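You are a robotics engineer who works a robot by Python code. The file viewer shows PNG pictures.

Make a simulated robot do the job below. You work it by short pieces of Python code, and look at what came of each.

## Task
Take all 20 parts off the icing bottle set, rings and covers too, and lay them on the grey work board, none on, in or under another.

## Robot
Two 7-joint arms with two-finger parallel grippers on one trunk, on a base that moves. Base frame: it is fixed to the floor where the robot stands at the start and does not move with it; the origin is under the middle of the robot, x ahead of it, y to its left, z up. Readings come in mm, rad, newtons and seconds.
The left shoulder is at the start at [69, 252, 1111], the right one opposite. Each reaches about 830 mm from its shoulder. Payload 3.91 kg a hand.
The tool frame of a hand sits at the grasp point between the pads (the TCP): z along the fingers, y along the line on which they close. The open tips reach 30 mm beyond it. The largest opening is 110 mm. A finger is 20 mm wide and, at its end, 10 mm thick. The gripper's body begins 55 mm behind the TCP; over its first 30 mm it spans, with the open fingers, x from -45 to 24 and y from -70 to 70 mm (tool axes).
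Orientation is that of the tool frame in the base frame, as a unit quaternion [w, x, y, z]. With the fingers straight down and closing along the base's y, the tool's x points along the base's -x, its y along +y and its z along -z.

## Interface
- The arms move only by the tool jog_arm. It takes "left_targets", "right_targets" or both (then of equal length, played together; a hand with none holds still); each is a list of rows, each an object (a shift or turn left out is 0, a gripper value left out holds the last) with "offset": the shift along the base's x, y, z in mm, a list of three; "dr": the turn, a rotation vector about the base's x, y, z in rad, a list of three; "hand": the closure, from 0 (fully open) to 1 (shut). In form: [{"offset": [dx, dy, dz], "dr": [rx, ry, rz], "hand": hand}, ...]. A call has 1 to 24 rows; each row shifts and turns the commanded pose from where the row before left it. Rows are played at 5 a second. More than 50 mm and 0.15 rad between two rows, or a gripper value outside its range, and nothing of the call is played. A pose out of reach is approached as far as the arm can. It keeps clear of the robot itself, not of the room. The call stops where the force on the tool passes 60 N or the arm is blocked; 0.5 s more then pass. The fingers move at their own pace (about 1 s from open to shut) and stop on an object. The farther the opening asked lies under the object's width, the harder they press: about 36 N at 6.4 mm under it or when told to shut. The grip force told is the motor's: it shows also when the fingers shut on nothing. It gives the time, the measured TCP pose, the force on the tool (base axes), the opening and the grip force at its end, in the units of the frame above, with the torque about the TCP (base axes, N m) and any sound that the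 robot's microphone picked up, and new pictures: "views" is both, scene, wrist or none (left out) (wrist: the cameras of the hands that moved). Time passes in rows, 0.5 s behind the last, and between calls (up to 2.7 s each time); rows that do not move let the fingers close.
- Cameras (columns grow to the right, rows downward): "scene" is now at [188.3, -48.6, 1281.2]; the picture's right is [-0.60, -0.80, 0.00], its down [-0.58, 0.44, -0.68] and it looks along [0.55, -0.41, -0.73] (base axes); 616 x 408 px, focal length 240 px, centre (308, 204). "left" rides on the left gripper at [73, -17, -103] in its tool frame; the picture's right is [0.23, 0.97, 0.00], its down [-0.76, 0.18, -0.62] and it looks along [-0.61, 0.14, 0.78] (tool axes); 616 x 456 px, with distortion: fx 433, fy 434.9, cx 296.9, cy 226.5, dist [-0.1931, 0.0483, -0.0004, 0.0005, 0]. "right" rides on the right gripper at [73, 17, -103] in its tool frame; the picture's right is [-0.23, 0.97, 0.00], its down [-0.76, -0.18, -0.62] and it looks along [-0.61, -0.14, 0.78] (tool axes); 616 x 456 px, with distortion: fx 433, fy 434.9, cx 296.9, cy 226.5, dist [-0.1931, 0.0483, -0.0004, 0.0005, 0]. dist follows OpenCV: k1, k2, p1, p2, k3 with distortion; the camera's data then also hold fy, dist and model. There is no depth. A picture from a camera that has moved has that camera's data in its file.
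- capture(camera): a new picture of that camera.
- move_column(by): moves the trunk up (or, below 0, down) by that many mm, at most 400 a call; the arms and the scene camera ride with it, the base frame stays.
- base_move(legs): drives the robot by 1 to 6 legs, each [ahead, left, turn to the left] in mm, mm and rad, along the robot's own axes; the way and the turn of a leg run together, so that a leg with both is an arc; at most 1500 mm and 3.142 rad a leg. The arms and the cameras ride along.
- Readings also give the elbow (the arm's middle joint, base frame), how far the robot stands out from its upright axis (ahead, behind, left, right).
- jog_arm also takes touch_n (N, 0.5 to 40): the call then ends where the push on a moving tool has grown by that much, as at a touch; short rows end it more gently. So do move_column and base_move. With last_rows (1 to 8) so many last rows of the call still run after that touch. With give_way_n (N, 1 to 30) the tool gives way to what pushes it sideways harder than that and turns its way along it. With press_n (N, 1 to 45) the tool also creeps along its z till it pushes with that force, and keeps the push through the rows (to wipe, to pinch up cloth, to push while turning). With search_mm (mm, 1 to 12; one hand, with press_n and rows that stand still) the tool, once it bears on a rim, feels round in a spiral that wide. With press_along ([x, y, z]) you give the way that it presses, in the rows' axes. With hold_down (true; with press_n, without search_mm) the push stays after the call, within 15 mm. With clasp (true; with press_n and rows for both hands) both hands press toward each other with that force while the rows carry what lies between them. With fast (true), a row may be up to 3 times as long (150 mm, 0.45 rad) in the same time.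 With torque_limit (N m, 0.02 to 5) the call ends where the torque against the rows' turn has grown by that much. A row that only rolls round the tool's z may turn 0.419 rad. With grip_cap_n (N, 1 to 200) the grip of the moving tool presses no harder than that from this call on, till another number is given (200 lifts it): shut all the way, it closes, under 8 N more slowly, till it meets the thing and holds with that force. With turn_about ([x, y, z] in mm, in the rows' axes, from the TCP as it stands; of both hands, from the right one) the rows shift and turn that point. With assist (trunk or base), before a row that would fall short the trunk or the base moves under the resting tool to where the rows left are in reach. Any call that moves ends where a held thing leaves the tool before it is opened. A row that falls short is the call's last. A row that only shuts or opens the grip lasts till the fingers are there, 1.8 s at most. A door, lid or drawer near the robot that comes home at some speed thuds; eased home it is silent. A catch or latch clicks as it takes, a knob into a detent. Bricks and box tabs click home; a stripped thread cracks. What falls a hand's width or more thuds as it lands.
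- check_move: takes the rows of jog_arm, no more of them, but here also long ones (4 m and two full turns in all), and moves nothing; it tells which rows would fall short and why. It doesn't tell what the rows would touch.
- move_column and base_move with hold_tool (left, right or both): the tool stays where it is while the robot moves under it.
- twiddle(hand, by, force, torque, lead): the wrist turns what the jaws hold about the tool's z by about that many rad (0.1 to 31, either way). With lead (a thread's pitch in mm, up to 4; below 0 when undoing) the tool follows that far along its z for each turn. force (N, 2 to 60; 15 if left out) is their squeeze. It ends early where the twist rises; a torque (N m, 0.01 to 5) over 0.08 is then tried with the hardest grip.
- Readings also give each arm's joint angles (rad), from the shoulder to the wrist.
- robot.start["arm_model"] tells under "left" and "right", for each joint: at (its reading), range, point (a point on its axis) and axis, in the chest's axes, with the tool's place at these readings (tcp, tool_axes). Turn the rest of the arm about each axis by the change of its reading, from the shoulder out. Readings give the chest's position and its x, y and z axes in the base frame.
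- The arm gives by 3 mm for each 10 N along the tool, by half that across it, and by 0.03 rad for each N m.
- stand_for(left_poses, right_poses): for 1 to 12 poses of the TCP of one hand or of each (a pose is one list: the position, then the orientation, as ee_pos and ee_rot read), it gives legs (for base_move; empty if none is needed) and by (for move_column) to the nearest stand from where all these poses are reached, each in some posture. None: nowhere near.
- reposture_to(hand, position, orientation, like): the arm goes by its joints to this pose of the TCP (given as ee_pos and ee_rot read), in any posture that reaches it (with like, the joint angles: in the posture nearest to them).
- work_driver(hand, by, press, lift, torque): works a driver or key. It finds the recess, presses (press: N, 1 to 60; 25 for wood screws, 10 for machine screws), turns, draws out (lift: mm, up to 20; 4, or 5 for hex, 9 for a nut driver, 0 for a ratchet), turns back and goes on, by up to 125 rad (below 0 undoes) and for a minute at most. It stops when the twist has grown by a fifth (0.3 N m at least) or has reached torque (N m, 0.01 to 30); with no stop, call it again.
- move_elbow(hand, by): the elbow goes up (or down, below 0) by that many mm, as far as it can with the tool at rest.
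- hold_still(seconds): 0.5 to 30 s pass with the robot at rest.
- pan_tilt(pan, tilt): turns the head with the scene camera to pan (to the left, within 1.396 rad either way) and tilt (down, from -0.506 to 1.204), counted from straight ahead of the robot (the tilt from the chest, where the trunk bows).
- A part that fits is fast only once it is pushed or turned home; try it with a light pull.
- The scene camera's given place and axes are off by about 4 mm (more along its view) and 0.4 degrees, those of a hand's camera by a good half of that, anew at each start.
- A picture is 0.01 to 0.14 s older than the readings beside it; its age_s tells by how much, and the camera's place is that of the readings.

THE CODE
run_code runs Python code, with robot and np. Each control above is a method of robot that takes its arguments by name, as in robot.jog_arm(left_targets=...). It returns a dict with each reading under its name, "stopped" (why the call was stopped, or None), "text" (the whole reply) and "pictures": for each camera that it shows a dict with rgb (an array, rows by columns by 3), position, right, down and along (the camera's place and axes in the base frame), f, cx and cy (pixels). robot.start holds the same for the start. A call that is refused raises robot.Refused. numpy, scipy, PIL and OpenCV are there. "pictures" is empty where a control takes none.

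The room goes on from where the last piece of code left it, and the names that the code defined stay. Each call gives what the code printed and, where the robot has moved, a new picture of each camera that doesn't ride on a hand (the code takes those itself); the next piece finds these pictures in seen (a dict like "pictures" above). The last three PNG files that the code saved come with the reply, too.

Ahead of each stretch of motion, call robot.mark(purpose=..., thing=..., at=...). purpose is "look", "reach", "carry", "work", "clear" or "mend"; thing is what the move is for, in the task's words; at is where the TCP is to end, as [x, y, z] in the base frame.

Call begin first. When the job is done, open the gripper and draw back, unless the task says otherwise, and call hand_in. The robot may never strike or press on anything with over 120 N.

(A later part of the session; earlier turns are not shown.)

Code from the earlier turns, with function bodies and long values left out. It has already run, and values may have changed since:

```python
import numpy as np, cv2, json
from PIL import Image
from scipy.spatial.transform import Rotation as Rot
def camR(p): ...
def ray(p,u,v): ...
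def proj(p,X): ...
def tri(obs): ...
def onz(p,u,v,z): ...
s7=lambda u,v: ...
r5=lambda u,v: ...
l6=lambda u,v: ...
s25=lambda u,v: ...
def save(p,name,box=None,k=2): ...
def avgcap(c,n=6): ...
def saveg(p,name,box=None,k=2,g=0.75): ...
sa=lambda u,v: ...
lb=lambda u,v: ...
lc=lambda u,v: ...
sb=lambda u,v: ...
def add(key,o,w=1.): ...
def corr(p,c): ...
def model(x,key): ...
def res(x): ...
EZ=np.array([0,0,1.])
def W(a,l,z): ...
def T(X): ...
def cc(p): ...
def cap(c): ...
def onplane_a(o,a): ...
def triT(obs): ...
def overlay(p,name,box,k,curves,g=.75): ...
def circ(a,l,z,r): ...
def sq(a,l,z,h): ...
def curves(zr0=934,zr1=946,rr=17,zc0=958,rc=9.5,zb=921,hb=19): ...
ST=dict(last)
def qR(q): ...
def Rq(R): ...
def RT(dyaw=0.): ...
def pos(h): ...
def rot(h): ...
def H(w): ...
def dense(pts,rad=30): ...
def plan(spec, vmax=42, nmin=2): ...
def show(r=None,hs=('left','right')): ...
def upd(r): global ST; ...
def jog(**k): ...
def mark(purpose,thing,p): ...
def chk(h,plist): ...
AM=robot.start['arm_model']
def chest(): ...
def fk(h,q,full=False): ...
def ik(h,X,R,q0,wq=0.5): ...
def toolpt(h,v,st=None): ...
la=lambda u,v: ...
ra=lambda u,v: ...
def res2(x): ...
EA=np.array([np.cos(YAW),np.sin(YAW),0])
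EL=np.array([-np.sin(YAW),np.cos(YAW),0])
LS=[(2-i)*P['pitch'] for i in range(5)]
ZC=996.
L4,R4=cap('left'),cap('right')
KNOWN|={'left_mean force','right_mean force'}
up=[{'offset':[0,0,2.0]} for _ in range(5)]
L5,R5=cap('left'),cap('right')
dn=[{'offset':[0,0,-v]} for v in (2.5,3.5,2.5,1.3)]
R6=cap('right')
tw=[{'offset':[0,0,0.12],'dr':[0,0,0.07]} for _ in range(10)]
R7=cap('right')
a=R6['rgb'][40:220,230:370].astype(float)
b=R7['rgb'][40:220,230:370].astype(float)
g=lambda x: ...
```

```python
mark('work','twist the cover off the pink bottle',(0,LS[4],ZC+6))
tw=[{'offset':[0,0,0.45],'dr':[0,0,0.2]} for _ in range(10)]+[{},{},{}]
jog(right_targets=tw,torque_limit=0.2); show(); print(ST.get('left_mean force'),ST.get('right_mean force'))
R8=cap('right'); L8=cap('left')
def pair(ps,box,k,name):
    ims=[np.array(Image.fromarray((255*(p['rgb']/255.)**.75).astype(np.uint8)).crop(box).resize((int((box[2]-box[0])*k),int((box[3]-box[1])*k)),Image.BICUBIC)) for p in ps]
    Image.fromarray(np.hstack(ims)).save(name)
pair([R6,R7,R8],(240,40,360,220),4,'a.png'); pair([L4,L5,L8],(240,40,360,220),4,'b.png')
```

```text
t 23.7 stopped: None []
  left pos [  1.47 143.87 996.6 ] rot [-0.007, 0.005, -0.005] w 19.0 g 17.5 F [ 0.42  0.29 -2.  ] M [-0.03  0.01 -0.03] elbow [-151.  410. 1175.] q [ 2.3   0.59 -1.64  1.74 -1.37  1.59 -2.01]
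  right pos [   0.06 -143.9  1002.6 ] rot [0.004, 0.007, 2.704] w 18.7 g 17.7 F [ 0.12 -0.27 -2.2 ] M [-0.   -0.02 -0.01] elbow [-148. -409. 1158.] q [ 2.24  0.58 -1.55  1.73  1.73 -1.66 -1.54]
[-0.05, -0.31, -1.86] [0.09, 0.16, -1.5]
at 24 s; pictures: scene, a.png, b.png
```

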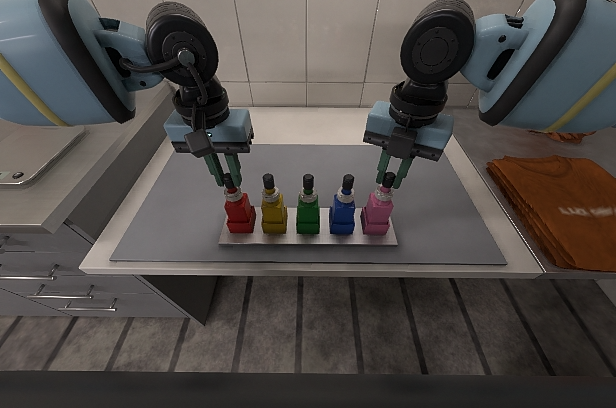

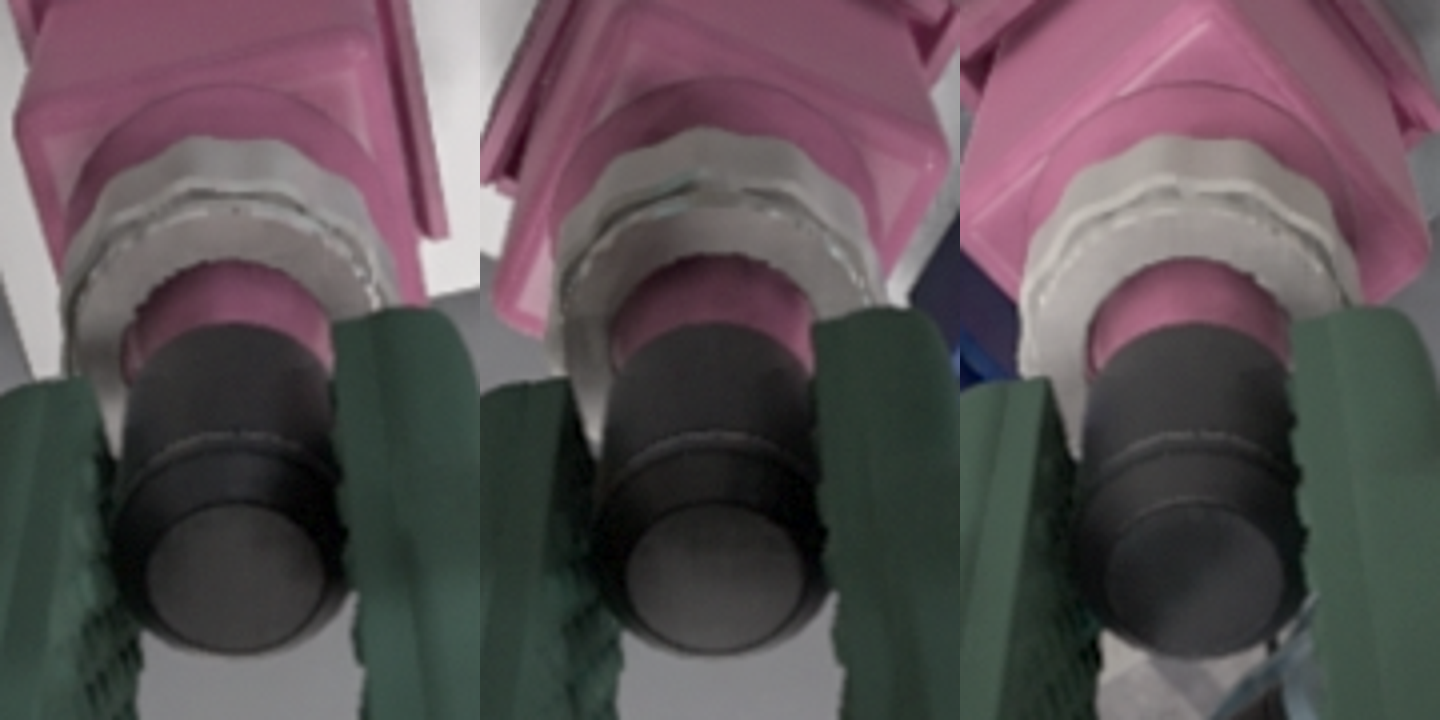

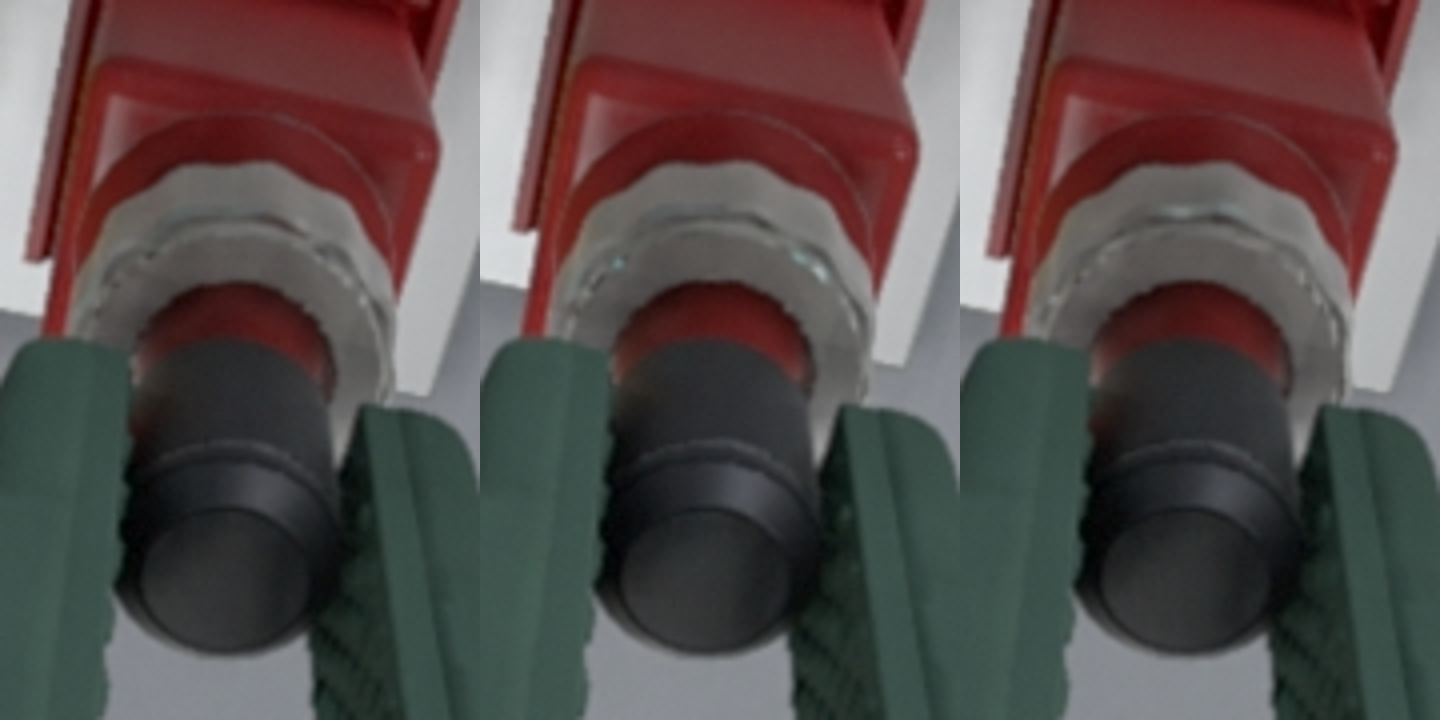

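```python
EH=np.radians(25)
RH=Rot.from_rotvec(EL*-(np.pi/2-EH))*RT()
print(RH.as_matrix()[:,2]@EA,RH.as_matrix()[2,2])
HA,HZ=6-30*np.cos(EH),899+30*np.sin(EH)     # TCP of the hold
print(HA,HZ)
MT=np.array([EA,EL,EZ])
def hand_boxes(h,X,R,w,held=None):
    # boxes as (centre, axes rows, half sizes, name) in table coords
    Rm=MT@R.as_matrix(); c0=T(X); B=[]
    def box(x,y,z,n): 
        c=np.array([np.mean(x),np.mean(y),np.mean(z)]); hs=np.abs([x[1]-x[0],y[1]-y[0],z[1]-z[0]])/2
        B.append((c0+Rm@c,Rm.T,hs,n))
    for s in(1,-1):
        box((-10,10),(s*w/2,s*(w/2+10)),(10,30),'tip'); box((-10,10),(s*w/2,s*(w/2+17)),(-55,10),'finger')
    box((-45,24),(-75,75),(-85,-55),'bar'); box((-45,35),(-65,65),(-120,-85),'body'); box((-45,45),(-45,45),(-235,-120),'wrist')
    sg=1 if h=='left' else -1
    A=np.array([[.23*sg,.97,0],[-.76,.18*sg,-.62],[-.61,.14*sg,.78]]); c=np.array([73,-17*sg,-103])-A[2]*11
    B.append((c0+Rm@c,(Rm@A.T).T,np.array([30,23,14.]),'cam'))
    if held is not None: B.append((c0+Rm@held[0],held[1]@Rm.T,held[2],'held'))
    return B
_g=np.array([[i,j,k] for i in np.linspace(-1,1,7) for j in np.linspace(-1,1,7) for k in np.linspace(-1,1,7)]); _g=_g[np.abs(_g).max(1)>.99]
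def sdb(b,pts):
    q=np.abs((pts-b[0])@b[1].T)-b[2]; return np.linalg.norm(np.maximum(q,0),axis=1)+np.minimum(q.max(1),0)
def bdist(b1,b2):
    if np.linalg.norm(b1[0]-b2[0])-np.linalg.norm(b1[2])-np.linalg.norm(b2[2])>60: return 99.
    return min(sdb(b2,b1[0]+(_g*b1[2])@b1[1]).min(),sdb(b1,b2[0]+(_g*b2[2])@b2[1]).min())
def abox(a,l,z,n): return (np.array([np.mean(a),np.mean(l),np.mean(z)]),np.eye(3),np.abs([a[1]-a[0],l[1]-l[0],z[1]-z[0]])/2,n)
COL=['red','yellow','green','blue','pink']; ZB=827.
OBST={'table':abox((-115,600),(-1200,460),(790,ZB),'table'),'plate':abox((-49,49),(-188,188),(ZB,840),'plate'),'counter':abox((-92,600),(448,1200),(700,955),'counter'),'shirts':abox((-110,200),(-900,-470),(800,860),'shirts')}
for i,c in enumerate(COL):
    l=LS[i]
    OBST['socket '+c]=abox((-24,24),(l-24,l+24),(840,875),'socket '+c)
    OBST['bottle '+c]=abox((-19,19),(l-19,l+19),(840,920),'bottle '+c)
    OBST['ring '+c]=abox((-17,17),(l-17,l+17),(920,948),'ring '+c)
    OBST['cover '+c]=abox((-10,10),(l-10,l+10),(948,986),'cover '+c)
HELD={'left':None,'right':None}
def clear(rows,ign=(),thr=12,start=None,skip=0):
    st=start or {h:[pos(h),rot(h),ST[h+'_width']] for h in('left','right')}
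    st={h:list(v) for h,v in st.items()}
    n=max(len(v) for k,v in rows.items() if k.endswith('targets')); worst={}
    for i in range(n):
        for sub in(0,1):
            Bs={}
            for h in st:
                rr=rows.get(h+'_targets')
                if rr:
                    row=rr[i]; st[h][0]=st[h][0]+np.array(row.get('offset',[0,0,0]))/2; st[h][1]=Rot.from_rotvec(np.array(row.get('dr',[0,0,0]))/2)*st[h][1]
                    if 'hand' in row and row['hand']<1: st[h][2]=110*(1-row['hand'])
                Bs[h]=hand_boxes(h,*st[h],HELD[h])
            if i<skip: continue
            prs=[(h,b,o) for h in st if rows.get(h+'_targets') for b in Bs[h] for k,o in OBST.items() if k not in ign]+[('L-R',b,o) for b in Bs['left'] for o in Bs['right']]
            for h,b,o in prs:
                d=bdist(b,o); k=(h,b[3],o[3])
                if d<thr and d<worst.get(k,(99,))[0]: worst[k]=(round(float(d),1),i)
    for k,v in sorted(worst.items(),key=lambda kv:kv[1]): print('   near',k,v)
    return st
def pre(l,d=70): return (HA-d*np.cos(EH),l,HZ+d*np.sin(EH))
rowsA=plan({'left':dict(pts=[(0,LS[0],1040),(-95,100,1040),(-110,-90,975),pre(LS[4])],R=RH,rspan=(.1,.85),w=52,w0=40,rad=[25,60,60])})
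print(len(rowsA['left_targets']),robot.check_move(**rowsA)['text'])
st=clear(rowsA,start={'left':[pos('left'),rot('left'),40],'right':[pos('right')-[0,0,6],rot('right'),19]},thr=25)
st=clear({'left_targets':[{'offset':list((W(HA,LS[4],HZ)-st['left'][0])/4)}]*4},start=st,thr=25)
# ring sweep of the right hand with the holder in place
st['left'][2]=38; st['right']=[W(0,LS[4],966),RT(-1.5),42]
print('sweep'); clear({'right_targets':[{'dr':[0,0,.3]}]*20},start=st,thr=25,ign=('ring pink','cover pink'))
qs=np.array(ST['left_joint angles']); lo,hi=np.array(AM['left']['range']).T
for p in [pre(LS[4]),(HA,LS[4],HZ),(HA,0,HZ),(HA,LS[0],HZ),pre(LS[0]),(HA-70,260,HZ+45),(HA,265,HZ-13),(HA,345,HZ-13),(HA+140,345,HZ-13),(HA+140,265,HZ-13)]:
    q,e=ik('left',W(*p),RH,qs); qs=q; print(np.array(p).round(),q,round(e,1),T(fk('left',q,True)[2][3]).round())
```

```text
0.9063077870366503 -0.4226182617406995
-21.1892336110995 911.678547852221
17 left hand would fall short: row 14 (row 14: the arm would meet the robot's body; short by 8.0 mm and 0.0 rad; another posture of the arm reaches the last pose; with assist the robot looks for a place from which the rows are in reach)
   near ('left', 'tip', 'cover red') (9.9, 0)
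   near ('left', 'finger', 'cover red') (10.2, 0)
   near ('left', 'tip', 'ring red') (20.3, 0)
   near ('left', 'tip', 'bottle pink') (7.0, 3)
   near ('left', 'finger', 'bottle pink') (7.0, 3)
   near ('left', 'tip', 'ring pink') (9.0, 3)
   near ('left', 'finger', 'ring pink') (9.0, 3)
   near ('left', 'finger', 'bottle blue') (9.8, 3)
   near ('left', 'finger', 'ring blue') (11.8, 3)
   near ('left', 'tip', 'socket pink') (15.1, 3)
   near ('left', 'tip', 'bottle blue') (16.8, 2)
   near ('left', 'tip', 'ring blue') (18.8, 2)
   near ('left', 'tip', 'socket blue') (19.0, 3)
   near ('left', 'finger', 'socket pink') (23.5, 3)
   near ('left', 'finger', 'socket blue') (23.9, 3)
sweep
   near ('L-R', 'finger', 'tip') (9.5, 19)
   near ('L-R', 'bar', 'finger') (12.8, 10)
   near ('right', 'tip', 'bottle pink') (16.0, 8)
   near ('right', 'finger', 'ring blue') (17.5, 14)
   near ('L-R', 'tip', 'tip') (19.5, 17)
   near ('right', 'tip', 'ring blue') (22.2, 3)
   near ('right', 'finger', 'cover blue') (22.5, 14)
   near ('L-R', 'finger', 'finger') (24.1, 1)
[ -85. -144.  941.] [ 2.2  -0.34 -1.91  1.81 -2.48  1.84 -0.96] 0.0 [-137.  115. 1140.]
[ -21. -144.  912.] [ 2.16 -0.3  -2.    1.64 -2.55  1.65 -1.02] 0.0 [-130.  127. 1126.]
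[-21.   0. 912.] [ 2.25  0.07 -2.11  2.1  -2.66  1.68 -0.89] 0.0 [-109.  249. 1154.]
[-21. 144. 912.] [ 2.48  0.36 -2.47  2.38 -2.86  1.52 -0.72] 0.0 [-139.  352. 1214.]
[-85. 144. 941.] [ 2.22  0.49 -2.13  2.51 -2.85  1.84 -1.  ] 22.8 [-137.  386. 1139.]
[-91. 260. 957.] [ 0.6   0.72 -0.19  2.51 -2.86  1.34 -2.48] 63.5 [-387.  465.  861.]
[-21. 265. 899.] [ 0.45  0.27  0.05  2.42 -2.86  1.22 -3.  ] 24.7 [-428.  340.  790.]
[-21. 345. 899.] [ 0.4   0.36  0.19  2.37 -2.81  1.15 -3.  ] 0.0 [-444.  373.  801.]
[119. 345. 899.] [ 0.81  0.37 -0.    1.91 -2.85  1.06 -3.  ] 0.0 [-319.  372.  825.]
[119. 265. 899.] [ 1.55  0.94 -1.26  1.94 -2.86  1.   -1.9 ] 16.1 [-248.  503. 1009.]
at 24 s; pictures: scene
```

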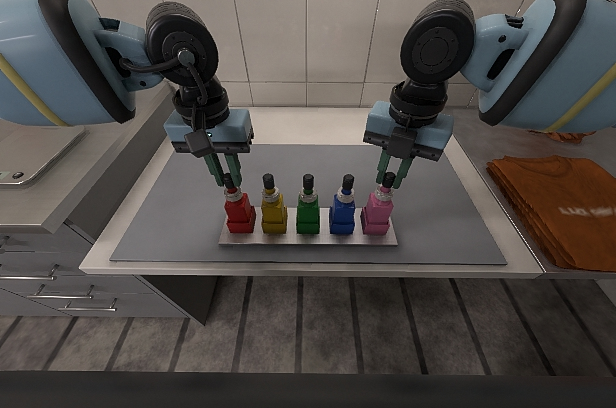

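```python
def ease(t,k=.3):
    # trapezoid speed profile, ramps of share k
    t=np.clip(t,0,1); v=1/(1-k)
    return np.where(t<k,v*t*t/(2*k),np.where(t>1-k,1-v*(1-t)**2/(2*k),v*(t-k/2)))
def plan2(spec,n=None,vmax=42,nmin=3,start=None):
    D={};m=nmin
    for h,s in spec.items():
        p0=start[h][0] if start else pos(h)
        D[h]=dense([p0]+[W(*p) for p in s['pts']],s.get('rad',30)); t0,t1=s.get('tspan',(0,1))
        m=max(m,int(np.ceil(D[h][1][-1]*1.571/vmax/(t1-t0))))
    n=n or m; t=np.arange(n+1)/n; rows={}
    for h,s in spec.items():
        o,ss=D[h]; t0,t1=s.get('tspan',(0,1)); u=0.5-0.5*np.cos(np.pi*np.clip((t-t0)/(t1-t0),0,1))
        X=np.stack([np.interp(u*ss[-1],ss,o[:,k]) for k in range(3)],1)
        R=start[h][1] if start else rot(h); dr=np.zeros((n,3))
        rots=s.get('rots',[(s.get('R',RT()),0,1)])
        for tgt,a,b in rots:
            if tgt is None: continue
            rv=(tgt*R.inv()).as_rotvec() if isinstance(tgt,Rot) else R.apply([0,0,-1.])*tgt
            i0,i1=int(round(a*n)),int(round(b*n)); e=np.diff(ease(np.arange(i1-i0+1)/(i1-i0),.25))
            dr[i0:i1]+=np.outer(e,rv); R=Rot.from_rotvec(rv)*R
        rr=[]
        for i in range(n):
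            row={'offset':[float(v) for v in X[i+1]-X[i]],'dr':[float(v) for v in dr[i]]}
            if s.get('w') is not None and t[i]>=s.get('wat',0)-1e-9: row['hand']=H(s['w'])
            rr.append(row)
        rows[h+'_targets']=rr
    return rows
def stats(rows):
    for k,v in rows.items(): print(k,len(v),'step',round(max(np.linalg.norm(r.get('offset',0)) for r in v),1),'turn',round(max(np.linalg.norm(r.get('dr',0)) for r in v),3))
def pre(l): return (HA-45,l,HZ+12)
specR=dict(pts=[(0,LS[4],1040),(-75,-125,1045),(-80,110,950),pre(LS[0])],rots=[(-2.7,0,9/24),(RH,9/24,21/24)],rad=[25,50,40])
rowsA=plan2({'right':specR},n=24); stats(rowsA)
print(robot.check_move(**rowsA)['text'])
st=clear(rowsA,start={'left':[pos('left'),rot('left'),19],'right':[pos('right'),rot('right'),52]},thr=25)
def longrows(h,seq):
    p0=pos(h);R0=rot(h);rr=[]
    for p,R in seq:
        row={'offset':[float(v) for v in W(*p)-p0]};p0=W(*p)
        if R is not None:
            rv=(R*R0.inv()).as_rotvec() if isinstance(R,Rot) else np.array([0,0,R]); row['dr']=[float(v) for v in rv]; R0=Rot.from_rotvec(rv)*R0
        rr.append(row)
    return {h+'_targets':rr}
base=[((-75,-125,1045),-2.7),((-80,110,950),RH),(pre(LS[0]),None),((HA,LS[0],HZ),None)]
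seq=base+[((HA,LS[0],HZ+160),None),((HA+40,-150,HZ+160),None),((HA+150,-345,HZ+60),None),((HA+150,-345,HZ-13),None),((HA+100,-345,HZ),None),((HA+10,-260,HZ+15),None),(pre(LS[4]-15),None),(pre(LS[4]),None),((HA,LS[4],HZ),None),((HA,LS[4],HZ+50),None),((HA+30,-255,HZ+50),None),((HA+150,-265,HZ-13),None),((HA+100,-265,HZ),None),((HA-30,-240,HZ+30),None),(pre(LS[3]),None)]
print(robot.check_move(**longrows('right',seq))['text'])
print(robot.check_move(**longrows('left',[((0,143,1060),None),((150,240,1000),None),((150,240,858),None),((150,360,858),None),((150,360,1000),None),((0,-143.6,1060),None),((0,-143.6,965),None),((0,-143.6,965),2.5),((0,-143.6,1050),None),((-45,360,1000),-2.5),((-45,360,858),None)]))['text'])
```

```text
right_targets 24 step 25.5 turn 0.4
right hand would fall short: row 20 (row 20: the arm would meet the robot's body; short by 4.0 mm and 0.017 rad; another posture of the arm reaches the last pose; with assist the robot looks for a place from which the rows are in reach)
   near ('L-R', 'cam', 'body') (-1.4, 14)
   near ('L-R', 'cam', 'bar') (4.4, 14)
   near ('L-R', 'cam', 'wrist') (10.6, 14)
   near ('right', 'tip', 'cover pink') (11.6, 1)
   near ('right', 'finger', 'cover pink') (14.2, 0)
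   near ('right', 'tip', 'bottle red') (17.3, 23)
   near ('right', 'tip', 'ring red') (19.9, 23)
   near ('right', 'finger', 'cover blue') (20.7, 0)
   near ('right', 'tip', 'bottle yellow') (21.7, 21)
   near ('right', 'tip', 'ring yellow') (23.4, 20)
right hand would fall short: row 3, 11, 12, 18, 19 (row 3: the arm would meet the robot's body; short by 31.0 mm and 0.0 rad; another posture of the arm reaches the last pose; with assist the robot looks for a place from which the rows are in reach)
left hand would fall short: row 6, 7, 8, 9, 10 (row 6: the arm would meet the other arm; short by 102.0 mm and 0.0 rad; another posture of the arm reaches the last pose; with assist the robot looks for a place from which the rows are in reach)
at 24 s; pictures: scene
```

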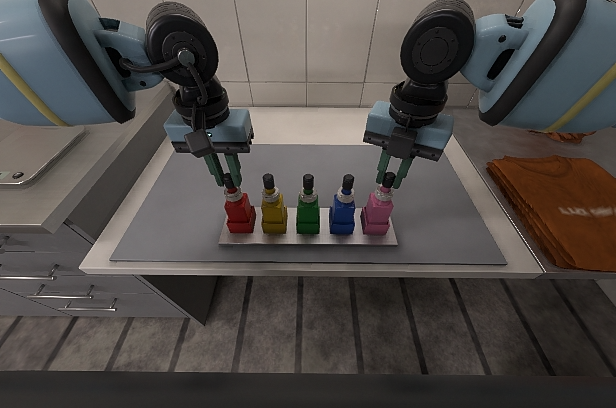

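```python
mark('mend','seat the pink bottle and let the covers go',(0,LS[4],ZC))
dz=pos('right')[2]-996.3
jog(right_targets=[{'offset':[0,0,-dz*f]} for f in(.35,.45,.2)]+[{'hand':H(52)}],left_targets=[{},{},{},{'hand':H(36)}]); show()
mark('clear','covers',(0,LS[4],ZC+70))
upd(robot.move_column(by=70)); show(); print(ST['chest position'],ST['chest axes'],ST['trunk travel left (down, up)'])
print(T(fk('left',ST['left_joint angles'],True)[2][1]))
```

```text
t 24.8 stopped: None []
  left pos [  1.52 144.   996.6 ] rot [-0.007, 0.005, -0.005] w 35.9 g 0.1 F [ 1.12 -0.05 -0.4 ] M [0.05 0.01 0.02] elbow [-151.  410. 1175.] q [ 2.3   0.59 -1.64  1.73 -1.37  1.59 -2.01]
  right pos [  -0.11 -142.77  996.1 ] rot [0.004, 0.007, 2.702] w 52.0 g 0.0 F [0.37 0.16 0.4 ] M [0.03 0.01 0.  ] elbow [-147. -413. 1158.] q [ 2.23  0.58 -1.56  1.74  1.72 -1.66 -1.54]
t 26.2 stopped: None []
  left pos [   0.56  143.69 1066.4 ] rot [-0.003, 0.003, -0.005] w 35.9 g 0.1 F [ 0.29  1.33 -0.5 ] M [-0.01  0.03  0.02] elbow [-159.  401. 1184.] q [ 1.92  0.54 -1.33  1.66 -1.57  1.8  -2.04]
  right pos [   0.41 -145.17 1066.1 ] rot [0.005, 0.004, 2.702] w 52.0 g 0.0 F [ 0.22 -0.01  0.3 ] M [-0.03  0.01  0.04] elbow [-155. -390. 1147.] q [ 1.77  0.5  -1.12  1.66  1.45 -1.95 -1.59]
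[62.6, -133.6, 1194.0] [[0.8527, -0.3737, -0.365], [0.4014, 0.9159, 0.0001], [0.3343, -0.1466, 0.931]] [-445.0, 69.0]
[-459.57  250.72 1186.73]
at 26 s; pictures: scene
```

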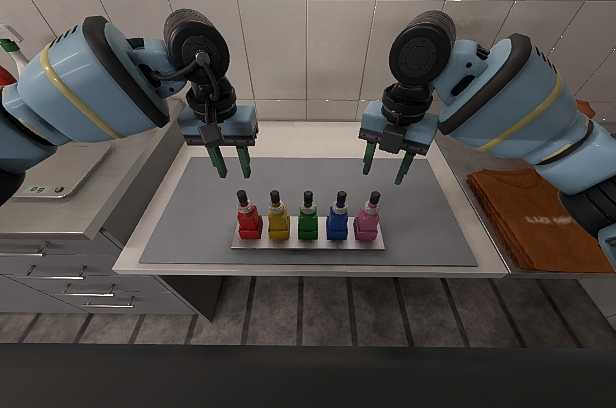

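```python
specR=dict(pts=[(-75,LS[4],1050),pre(LS[4])],rots=[(-2.7,0,9/20),(RH,9/20,1)],rad=[60])
specL=dict(pts=[(0,LS[4],1040)],tspan=(.45,1))
rowsA=plan2({'right':specR,'left':specL},n=20); stats(rowsA)
print(robot.check_move(**rowsA)['text'])
st=clear(rowsA,thr=30)
base=[((-60,LS[4],1050),-2.7),(pre(LS[4]),RH),((HA,LS[4],HZ),None)]
seq=base+[((HA,LS[4],HZ+50),None),((HA+20,-255,HZ+50),None),((HA+150,-345,HZ-13),None),((HA+100,-345,HZ),None),((HA-45,-240,HZ+20),None),(pre(LS[3]),None),((HA,LS[3],HZ),None),((HA,LS[3],HZ+50),None),((HA,-265,HZ+50),None),((HA,-265,HZ-13),None),(pre(-265),None),(pre(0),None),(pre(LS[1]),None)]
print(robot.check_move(**longrows('right',seq))['text'])
qs=np.array([2.2,.3,-1.9,2,.5,-1.6,2.2])
for p in [pre(LS[4]),(HA,LS[4],HZ),pre(0),pre(LS[0]),(HA,LS[0],HZ),(HA,LS[0],HZ+50),(HA,-265,HZ+50),pre(-265),(HA+150,-345,HZ-13)]:
    q,e=ik('right',W(*p),RH,qs); qs=q; print(np.array(p).round(),q,round(e,1),T(fk('right',q,True)[2][3]).round())
qs=np.array(ST['left_joint angles'])
for p in [(0,LS[4],1060),(0,LS[4],965),(150,240,858),(150,360,858),(130,360,858),(-45,360,858),(100,0,858)]:
    q,e=ik('left',W(*p),RT(),qs); print(np.array(p).round(),q,round(e,1),T(fk('left',q,True)[2][3]).round())
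```

```text
right_targets 20 step 14.4 turn 0.4
left_targets 20 step 41.1 turn 0.0
every row is in reach
   near ('right', 'tip', 'bottle pink') (17.3, 19)
   near ('right', 'tip', 'ring pink') (19.9, 19)
   near ('right', 'tip', 'bottle blue') (23.1, 19)
   near ('left', 'tip', 'cover pink') (24.6, 18)
   near ('right', 'tip', 'ring blue') (25.9, 19)
   near ('left', 'tip', 'cover blue') (27.3, 17)
every row is in reach
[ -66. -144.  924.] [ 2.    0.45 -2.37  2.34  0.05 -1.69  2.28] 0.0 [-148. -379. 1182.]
[ -21. -144.  912.] [ 2.01  0.46 -2.36  2.19  0.06 -1.53  2.26] 0.0 [-149. -380. 1185.]
[-66.   0. 924.] [ 1.88  0.06 -2.14  2.06  0.29 -1.8   2.23] 0.0 [-126. -248. 1150.]
[-66. 144. 924.] [ 1.79 -0.3  -2.02  1.6   0.39 -1.74  2.11] 0.0 [-154. -127. 1127.]
[-21. 144. 912.] [ 1.78 -0.29 -2.04  1.47  0.38 -1.6   2.07] 0.0 [-153. -133. 1124.]
[-21. 144. 962.] [ 1.87 -0.26 -1.95  1.56  0.44 -1.65  2.02] 0.0 [-145. -140. 1154.]
[ -21. -265.  962.] [ 2.11  1.01 -2.34  2.35 -0.08 -1.24  1.98] 0.0 [-261. -523. 1198.]
[ -66. -265.  924.] [ 1.97  1.01 -2.39  2.41 -0.26 -1.36  2.04] 0.0 [-263. -524. 1170.]
[ 129. -345.  899.] [ 2.    0.88 -2.31  1.68 -0.17 -0.72  2.15] 0.0 [-226. -494. 1178.]
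[   0. -144. 1060.] [ 1.99 -0.31 -1.4   0.84 -1.64  1.72 -1.99] 0.0 [-152.  121. 1206.]
[   0. -144.  965.] [ 1.83 -0.3  -1.48  0.86 -1.74  1.59 -1.99] 0.0 [-152.  125. 1153.]
[150 240 858] [ 1.69  0.29 -1.47  0.66 -1.74  1.39 -2.78] 0.0 [-142.  319. 1107.]
[150 360 858] [ 1.73  0.44 -1.61  0.58 -1.57  1.33 -3.  ] 3.2 [-154.  368. 1119.]
[130 360 858] [ 1.67  0.54 -1.44  0.77 -1.72  1.39 -2.92] 0.0 [-170.  398. 1108.]
[-45 360 858] [ 1.57  1.09 -1.5   1.78 -1.8   1.35 -2.43] 0.0 [-291.  532. 1122.]
[100   0 858] [ 1.69 -0.12 -1.52  0.61 -1.79  1.41 -2.4 ] 0.0 [-143.  182. 1104.]
at 26 s; pictures: scene
```

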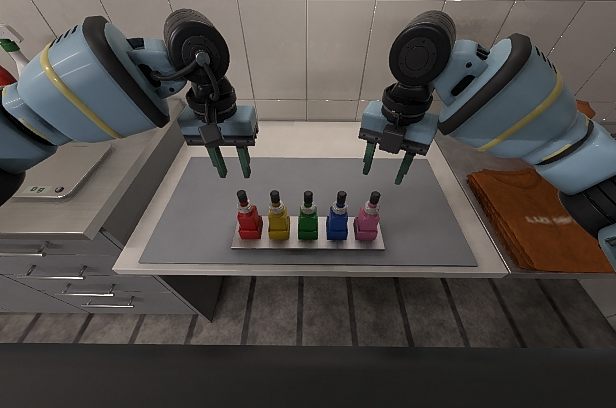

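```python
mark('reach','pink bottle (to hold) and its cover',pre(LS[4]))
jog(**rowsA); show()
def curves2(idx=range(5),parts='crb'):
    c=[]
    for i in idx:
        l=LS[i]
        if 'c' in parts: c+=[(circ(0,l,985.4,7),(255,0,255)),(circ(0,l,962,9.3),(255,128,0))]
        if 'r' in parts: c+=[(circ(0,l,948,16.5),(0,255,255)),(circ(0,l,935,17),(255,255,0))]
        if 'b' in parts: c+=[(sq(0,l,920,19),(255,255,255)),(sq(0,l,874.5,24),(0,255,0))]
    return c
L9,R9=cap('left'),cap('right')
overlay(L9,'a.png',(0,0,616,456),2,curves2([3,4])); overlay(R9,'b.png',(0,0,616,456),2,curves2([3,4]))
```

```text
Traceback (most recent call last):
  File "code23", line 3, in <module>
    jog(**rowsA); show()
    ~~~^^^^^^^^^
  File "code8", line 60, in jog
    r=upd(robot.jog_arm(**k)); return r
          ~~~~~~~~~~~~~^^^^^
Refused: row 2 steps farther than a row can; nothing moved
at 26 s; pictures: scene
```

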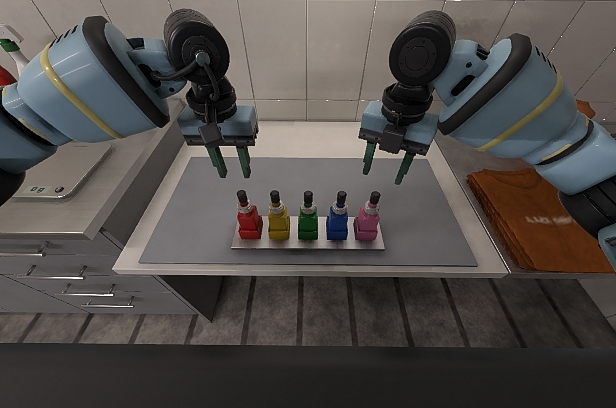

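```python
def setrot(rr,R0,Rfun,k=.12):
    n=len(rr); e=ease(np.arange(n+1)/n,k); Rs=[R0]+[Rfun(u) for u in e[1:]]
    for i in range(n): rr[i]['dr']=[float(v) for v in (Rs[i+1]*Rs[i].inv()).as_rotvec()]
rowsA=plan2({'right':dict(pts=[(-75,LS[4],1055),pre(LS[4])],rad=[60],R=None),'left':dict(pts=[(0,LS[4],1040)],tspan=(.5,1))},n=24)
setrot(rowsA['right_targets'],rot('right'),lambda u:Rot.from_rotvec(EL*-(np.pi/2-EH)*u)*RT(2.702*(1-u)))
stats(rowsA); txt=robot.check_move(**rowsA)['text']; print(txt)
st=clear(rowsA,thr=30)
```

```text
right_targets 24 step 12.2 turn 0.139
left_targets 24 step 37.3 turn 0.0
left hand would fall short: row 24 (row 24: the arm would meet the robot's body; short by 4.0 mm and 0.0 rad; no clear posture reaches the last pose from here; it does with the base 100.0 mm ahead and 0.0 to the left; with assist the robot looks for a place from which the rows are in reach)
   near ('right', 'tip', 'ring pink') (12.8, 17)
   near ('right', 'tip', 'cover pink') (13.6, 14)
   near ('right', 'tip', 'bottle pink') (16.8, 21)
   near ('right', 'tip', 'bottle blue') (23.1, 23)
   near ('left', 'tip', 'cover pink') (24.6, 22)
   near ('right', 'tip', 'ring blue') (25.9, 23)
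   near ('left', 'tip', 'cover blue') (27.0, 21)
   near ('right', 'finger', 'cover pink') (27.2, 15)
at 26 s; pictures: scene
```

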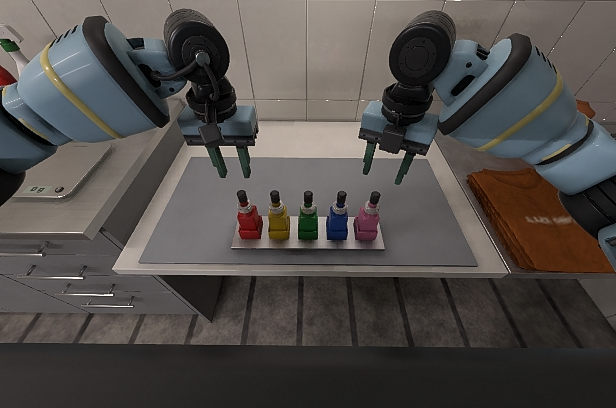

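```python
def both(seqL,seqR):
    d=longrows('left',seqL); d.update(longrows('right',seqR)); return d
hold=lambda l:(HA,l,HZ)
sR=[((-75,LS[4],1050),-2.7),(pre(LS[4]),RH)]
for l in (LS[4],LS[4]+10,LS[4]+20):
    sL=[((0,143,1066),None),((0,0,1066),None)]+[((0,l,z),None) for z in(1030,996,1030,965,1030,980)]
    print(round(l),robot.check_move(**both(sL,sR+[(hold(LS[4]),None)]*6))['text'][:260])
for l in (LS[0],LS[0]-20):
    sL=[((60,330,1066),None)]*7
    print(round(l),robot.check_move(**both(sL,sR+[(pre(0),None),(pre(l),None),(hold(l),None),((HA,l,HZ+50),None),((HA,0,HZ+50),None)]))['text'][:260])
```

```text
-144 left hand would fall short: row 3, 5, 7 (row 3: the arm would meet the robot's body; short by 3.0 mm and 0.0 rad; no clear posture reaches the last pose from here; it does with the base 100.0 mm ahead and 0.0 to the left; with assist the robot looks for a plac
-134 every row is in reach
-124 every row is in reach
144 every row is in reach
124 every row is in reach
at 26 s; pictures: scene
```

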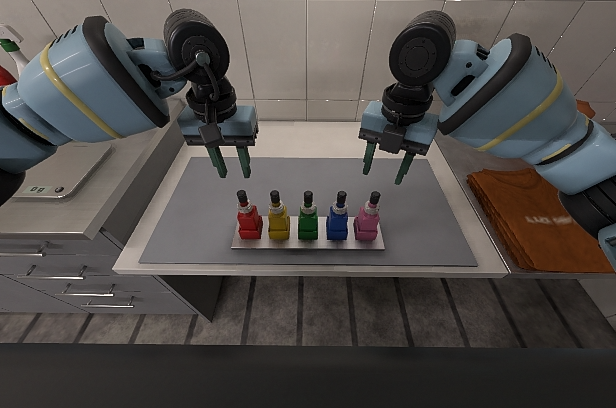

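```python
for d in (20,30,40,55,70):
    l=LS[0]+d; sL=[((60,330,1066),None)]*7
    print(d,robot.check_move(**both(sL,sR+[(pre(0),None),(pre(l),None),(hold(l),None),((HA,l,HZ+50),None),((HA,0,HZ+50),None)]))['text'][:200])
for d in (15,25):
    l=LS[4]+d
    sL=[((0,143,1066),None),((0,0,1066),None)]+[((0,l,z),None) for z in(1060,996,1060,965,1050,980)]
    print(d,robot.check_move(**both(sL,sR+[(hold(LS[4]),None)]*6))['text'][:200])
```

```text
20 every row is in reach
30 every row is in reach
40 right hand would fall short: row 4 (row 4: the arm would meet the robot's body; short by 4.0 mm and 0.0 rad; another posture of the arm reaches the last pose; with assist the robot looks for a place f
55 right hand would fall short: row 4, 5, 6 (row 4: the arm would meet the robot's body; short by 19.0 mm and 0.0 rad; another posture of the arm reaches the last pose; with assist the robot looks for a 
70 right hand would fall short: row 4, 5, 6 (row 4: the arm would meet the robot's body; short by 32.0 mm and 0.0 rad; another posture of the arm reaches the last pose; with assist the robot looks for a 
15 every row is in reach
25 every row is in reach
at 26 s; pictures: scene
```

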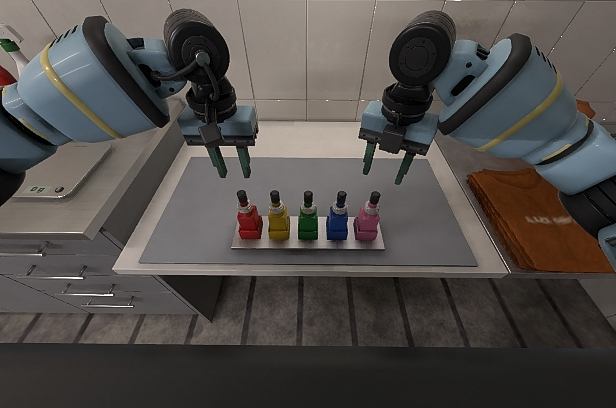

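```python
mark('reach','pink bottle (to hold) and its cover',(0,LS[4]-22,1066))
upd(robot.base_move(legs=[[0,-22,0]])); show(); print(ST['robot x, y, heading'])
rowsA=plan2({'right':dict(pts=[(-85,LS[4],1055),pre(LS[4])],rad=[60],R=None),'left':dict(pts=[(0,LS[4],1040)],tspan=(.5,1))},n=24)
setrot(rowsA['right_targets'],rot('right'),lambda u:Rot.from_rotvec(EL*-(np.pi/2-EH)*u)*RT(2.702*(1-u)))
stats(rowsA); txt=robot.check_move(**rowsA)['text']; print(txt)
st=clear(rowsA,thr=30)
```

```text
t 27.5 stopped: None []
  left pos [   1.83  120.3  1066.4 ] rot [-0.004, 0.001, -0.005] w 35.9 g 0.2 F [-0.02 -1.43  0.  ] M [ 0.03 -0.01  0.03] elbow [-160.  374. 1188.] q [ 1.92  0.54 -1.33  1.66 -1.57  1.8  -2.04]
  right pos [   0.23 -165.04 1066.5 ] rot [0.005, 0.001, 2.701] w 52.0 g 0.0 F [-0.21  0.23 -0.5 ] M [-0.    0.01  0.  ] elbow [-156. -408. 1148.] q [ 1.77  0.5  -1.12  1.66  1.45 -1.95 -1.59]
[25.5, -143.6, -0.417]
right_targets 24 step 12.9 turn 0.139
left_targets 24 step 34.3 turn 0.0
every row is in reach
   near ('right', 'tip', 'ring pink') (15.1, 18)
   near ('right', 'tip', 'bottle pink') (17.0, 21)
   near ('right', 'tip', 'cover pink') (18.7, 14)
   near ('right', 'tip', 'bottle blue') (23.1, 23)
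   near ('left', 'tip', 'cover pink') (24.7, 22)
   near ('right', 'tip', 'ring blue') (25.9, 23)
   near ('left', 'tip', 'cover blue') (27.4, 21)
at 28 s; pictures: scene
```

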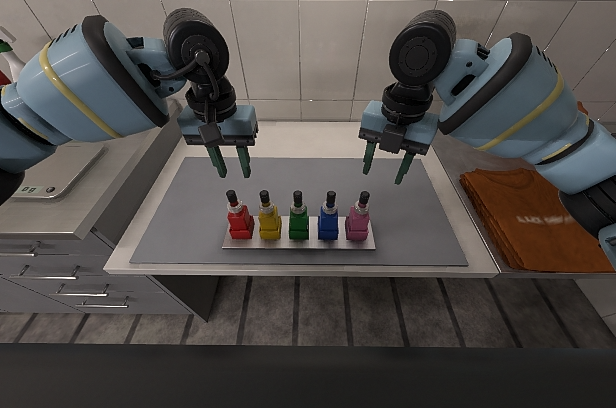

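```python
mark('reach','pink bottle (to hold) and its cover',pre(LS[4]))
jog(**rowsA); show()
def curves2(idx=range(5),parts='crb'):
    c=[]
    for i in idx:
        l=LS[i]
        if 'c' in parts: c+=[(circ(0,l,985.4,7),(255,0,255)),(circ(0,l,962,9.3),(255,128,0))]
        if 'r' in parts: c+=[(circ(0,l,948,16.5),(0,255,255)),(circ(0,l,935,17),(255,255,0))]
        if 'b' in parts: c+=[(sq(0,l,920,19),(255,255,255)),(sq(0,l,874.5,24),(0,255,0))]
    return c
L9,R9=cap('left'),cap('right')
overlay(L9,'a.png',(0,0,616,456),2,curves2([3,4])); overlay(R9,'b.png',(0,0,616,456),2,curves2([3,4]))
```

```text
t 32.8 stopped: None []
  left pos [  -1.15 -143.12 1040.4 ] rot [-0.004, 0.001, -0.005] w 35.9 g 0.0 F [-0.54 -0.02 -0.3 ] M [ 0.02 -0.01 -0.01] elbow [-140.  133. 1198.] q [ 1.97 -0.21 -1.45  1.   -1.61  1.68 -1.95]
  right pos [ -68.31 -144.07  923.9 ] rot [0.003, -1.127, -0.001] w 52.0 g 0.1 F [-0.6  -0.37  0.9 ] M [ 0.03  0.01 -0.01] elbow [-260. -452.  978.] q [ 1.11  0.65 -1.42  2.31 -0.3  -1.62  1.43]
at 33 s; pictures: scene, a.png, b.png
```

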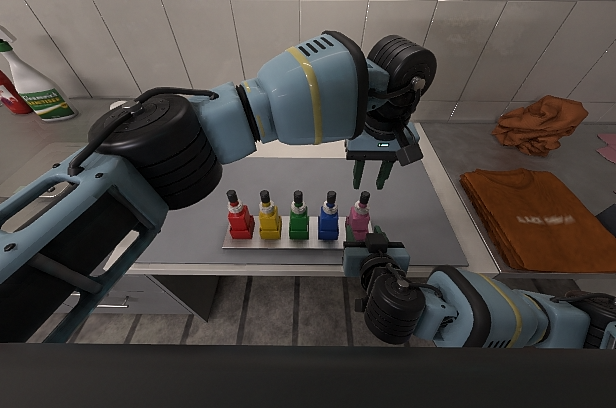

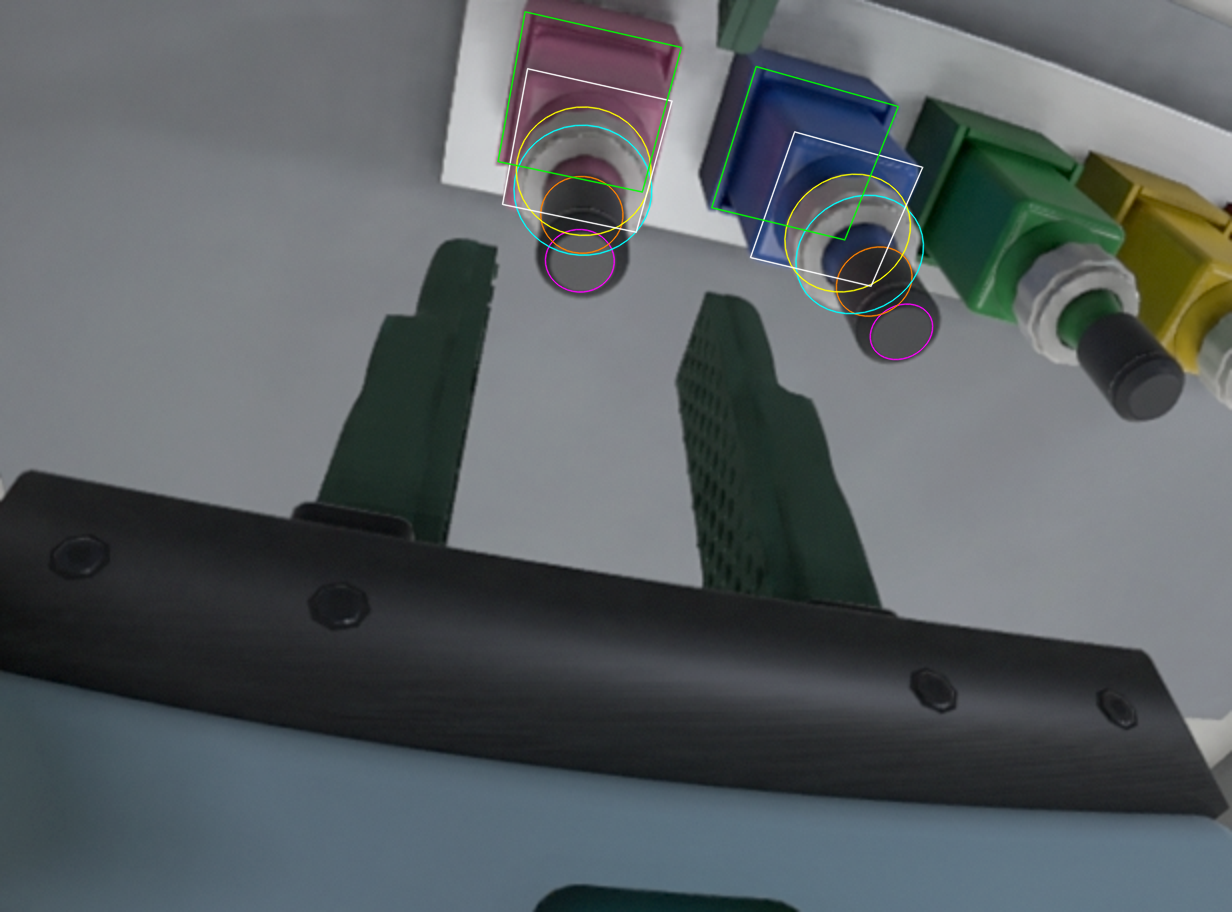

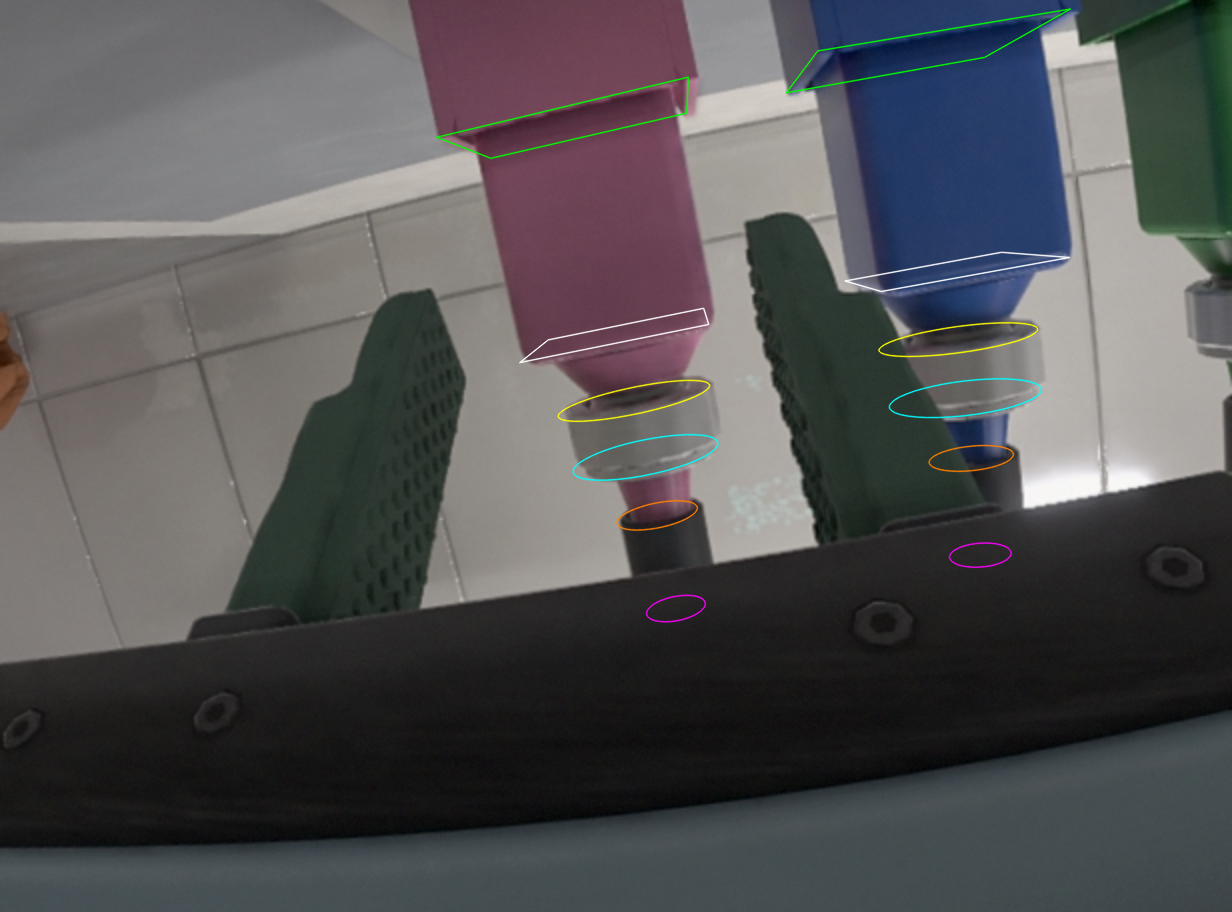

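```python
rows=plan2({'right':dict(pts=[(HA+1,LS[4]+.7,HZ)],R=RH),'left':dict(pts=[(0,LS[4]+.3,ZC)])},n=6)
clear(rows,thr=6)
mark('reach','pink bottle (to hold) and its cover',hold(LS[4]))
jog(**rows); show()
jog(left_targets=[{'hand':1.0}],right_targets=[{'hand':1.0}],grip_cap_n=25); show()
L9,R9=cap('left'),cap('right')
overlay(L9,'a.png',(0,0,616,456),2,[]); overlay(R9,'b.png',(0,0,616,456),2,[])
```

```text
t 34.4 stopped: None []
  left pos [   0.09 -140.49  995.5 ] rot [0.006, 0.001, 0.006] w 35.9 g 0.1 F [-1.01  1.3  -0.5 ] M [0.01 0.03 0.02] elbow [-143.  131. 1175.] q [ 1.9  -0.21 -1.5   0.99 -1.65  1.62 -1.94]
  right pos [ -18.83 -141.97  911.5 ] rot [0.003, -1.137, 0.001] w 52.0 g 0.0 F [-0.27  0.86  0.2 ] M [-0.01  0.01 -0.02] elbow [-253. -445.  987.] q [ 1.15  0.63 -1.39  2.16 -0.25 -1.49  1.44]
t 35.5 stopped: None []
  left pos [   0.04 -140.63  995.6 ] rot [0.006, 0.001, 0.006] w 18.1 g 23.6 F [-0.24  0.55  0.9 ] M [0.02 0.04 0.01] elbow [-143.  131. 1175.] q [ 1.9  -0.21 -1.5   0.99 -1.65  1.62 -1.94]
  right pos [ -18.7  -142.03  911.5 ] rot [-0.004, -1.136, 0.005] w 39.6 g 21.5 F [-0.31 -0.79 -0.2 ] M [0.01 0.03 0.  ] elbow [-251. -448.  984.] q [ 1.15  0.62 -1.39  2.16 -0.25 -1.49  1.44]
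at 36 s; pictures: scene, a.png, b.png
```

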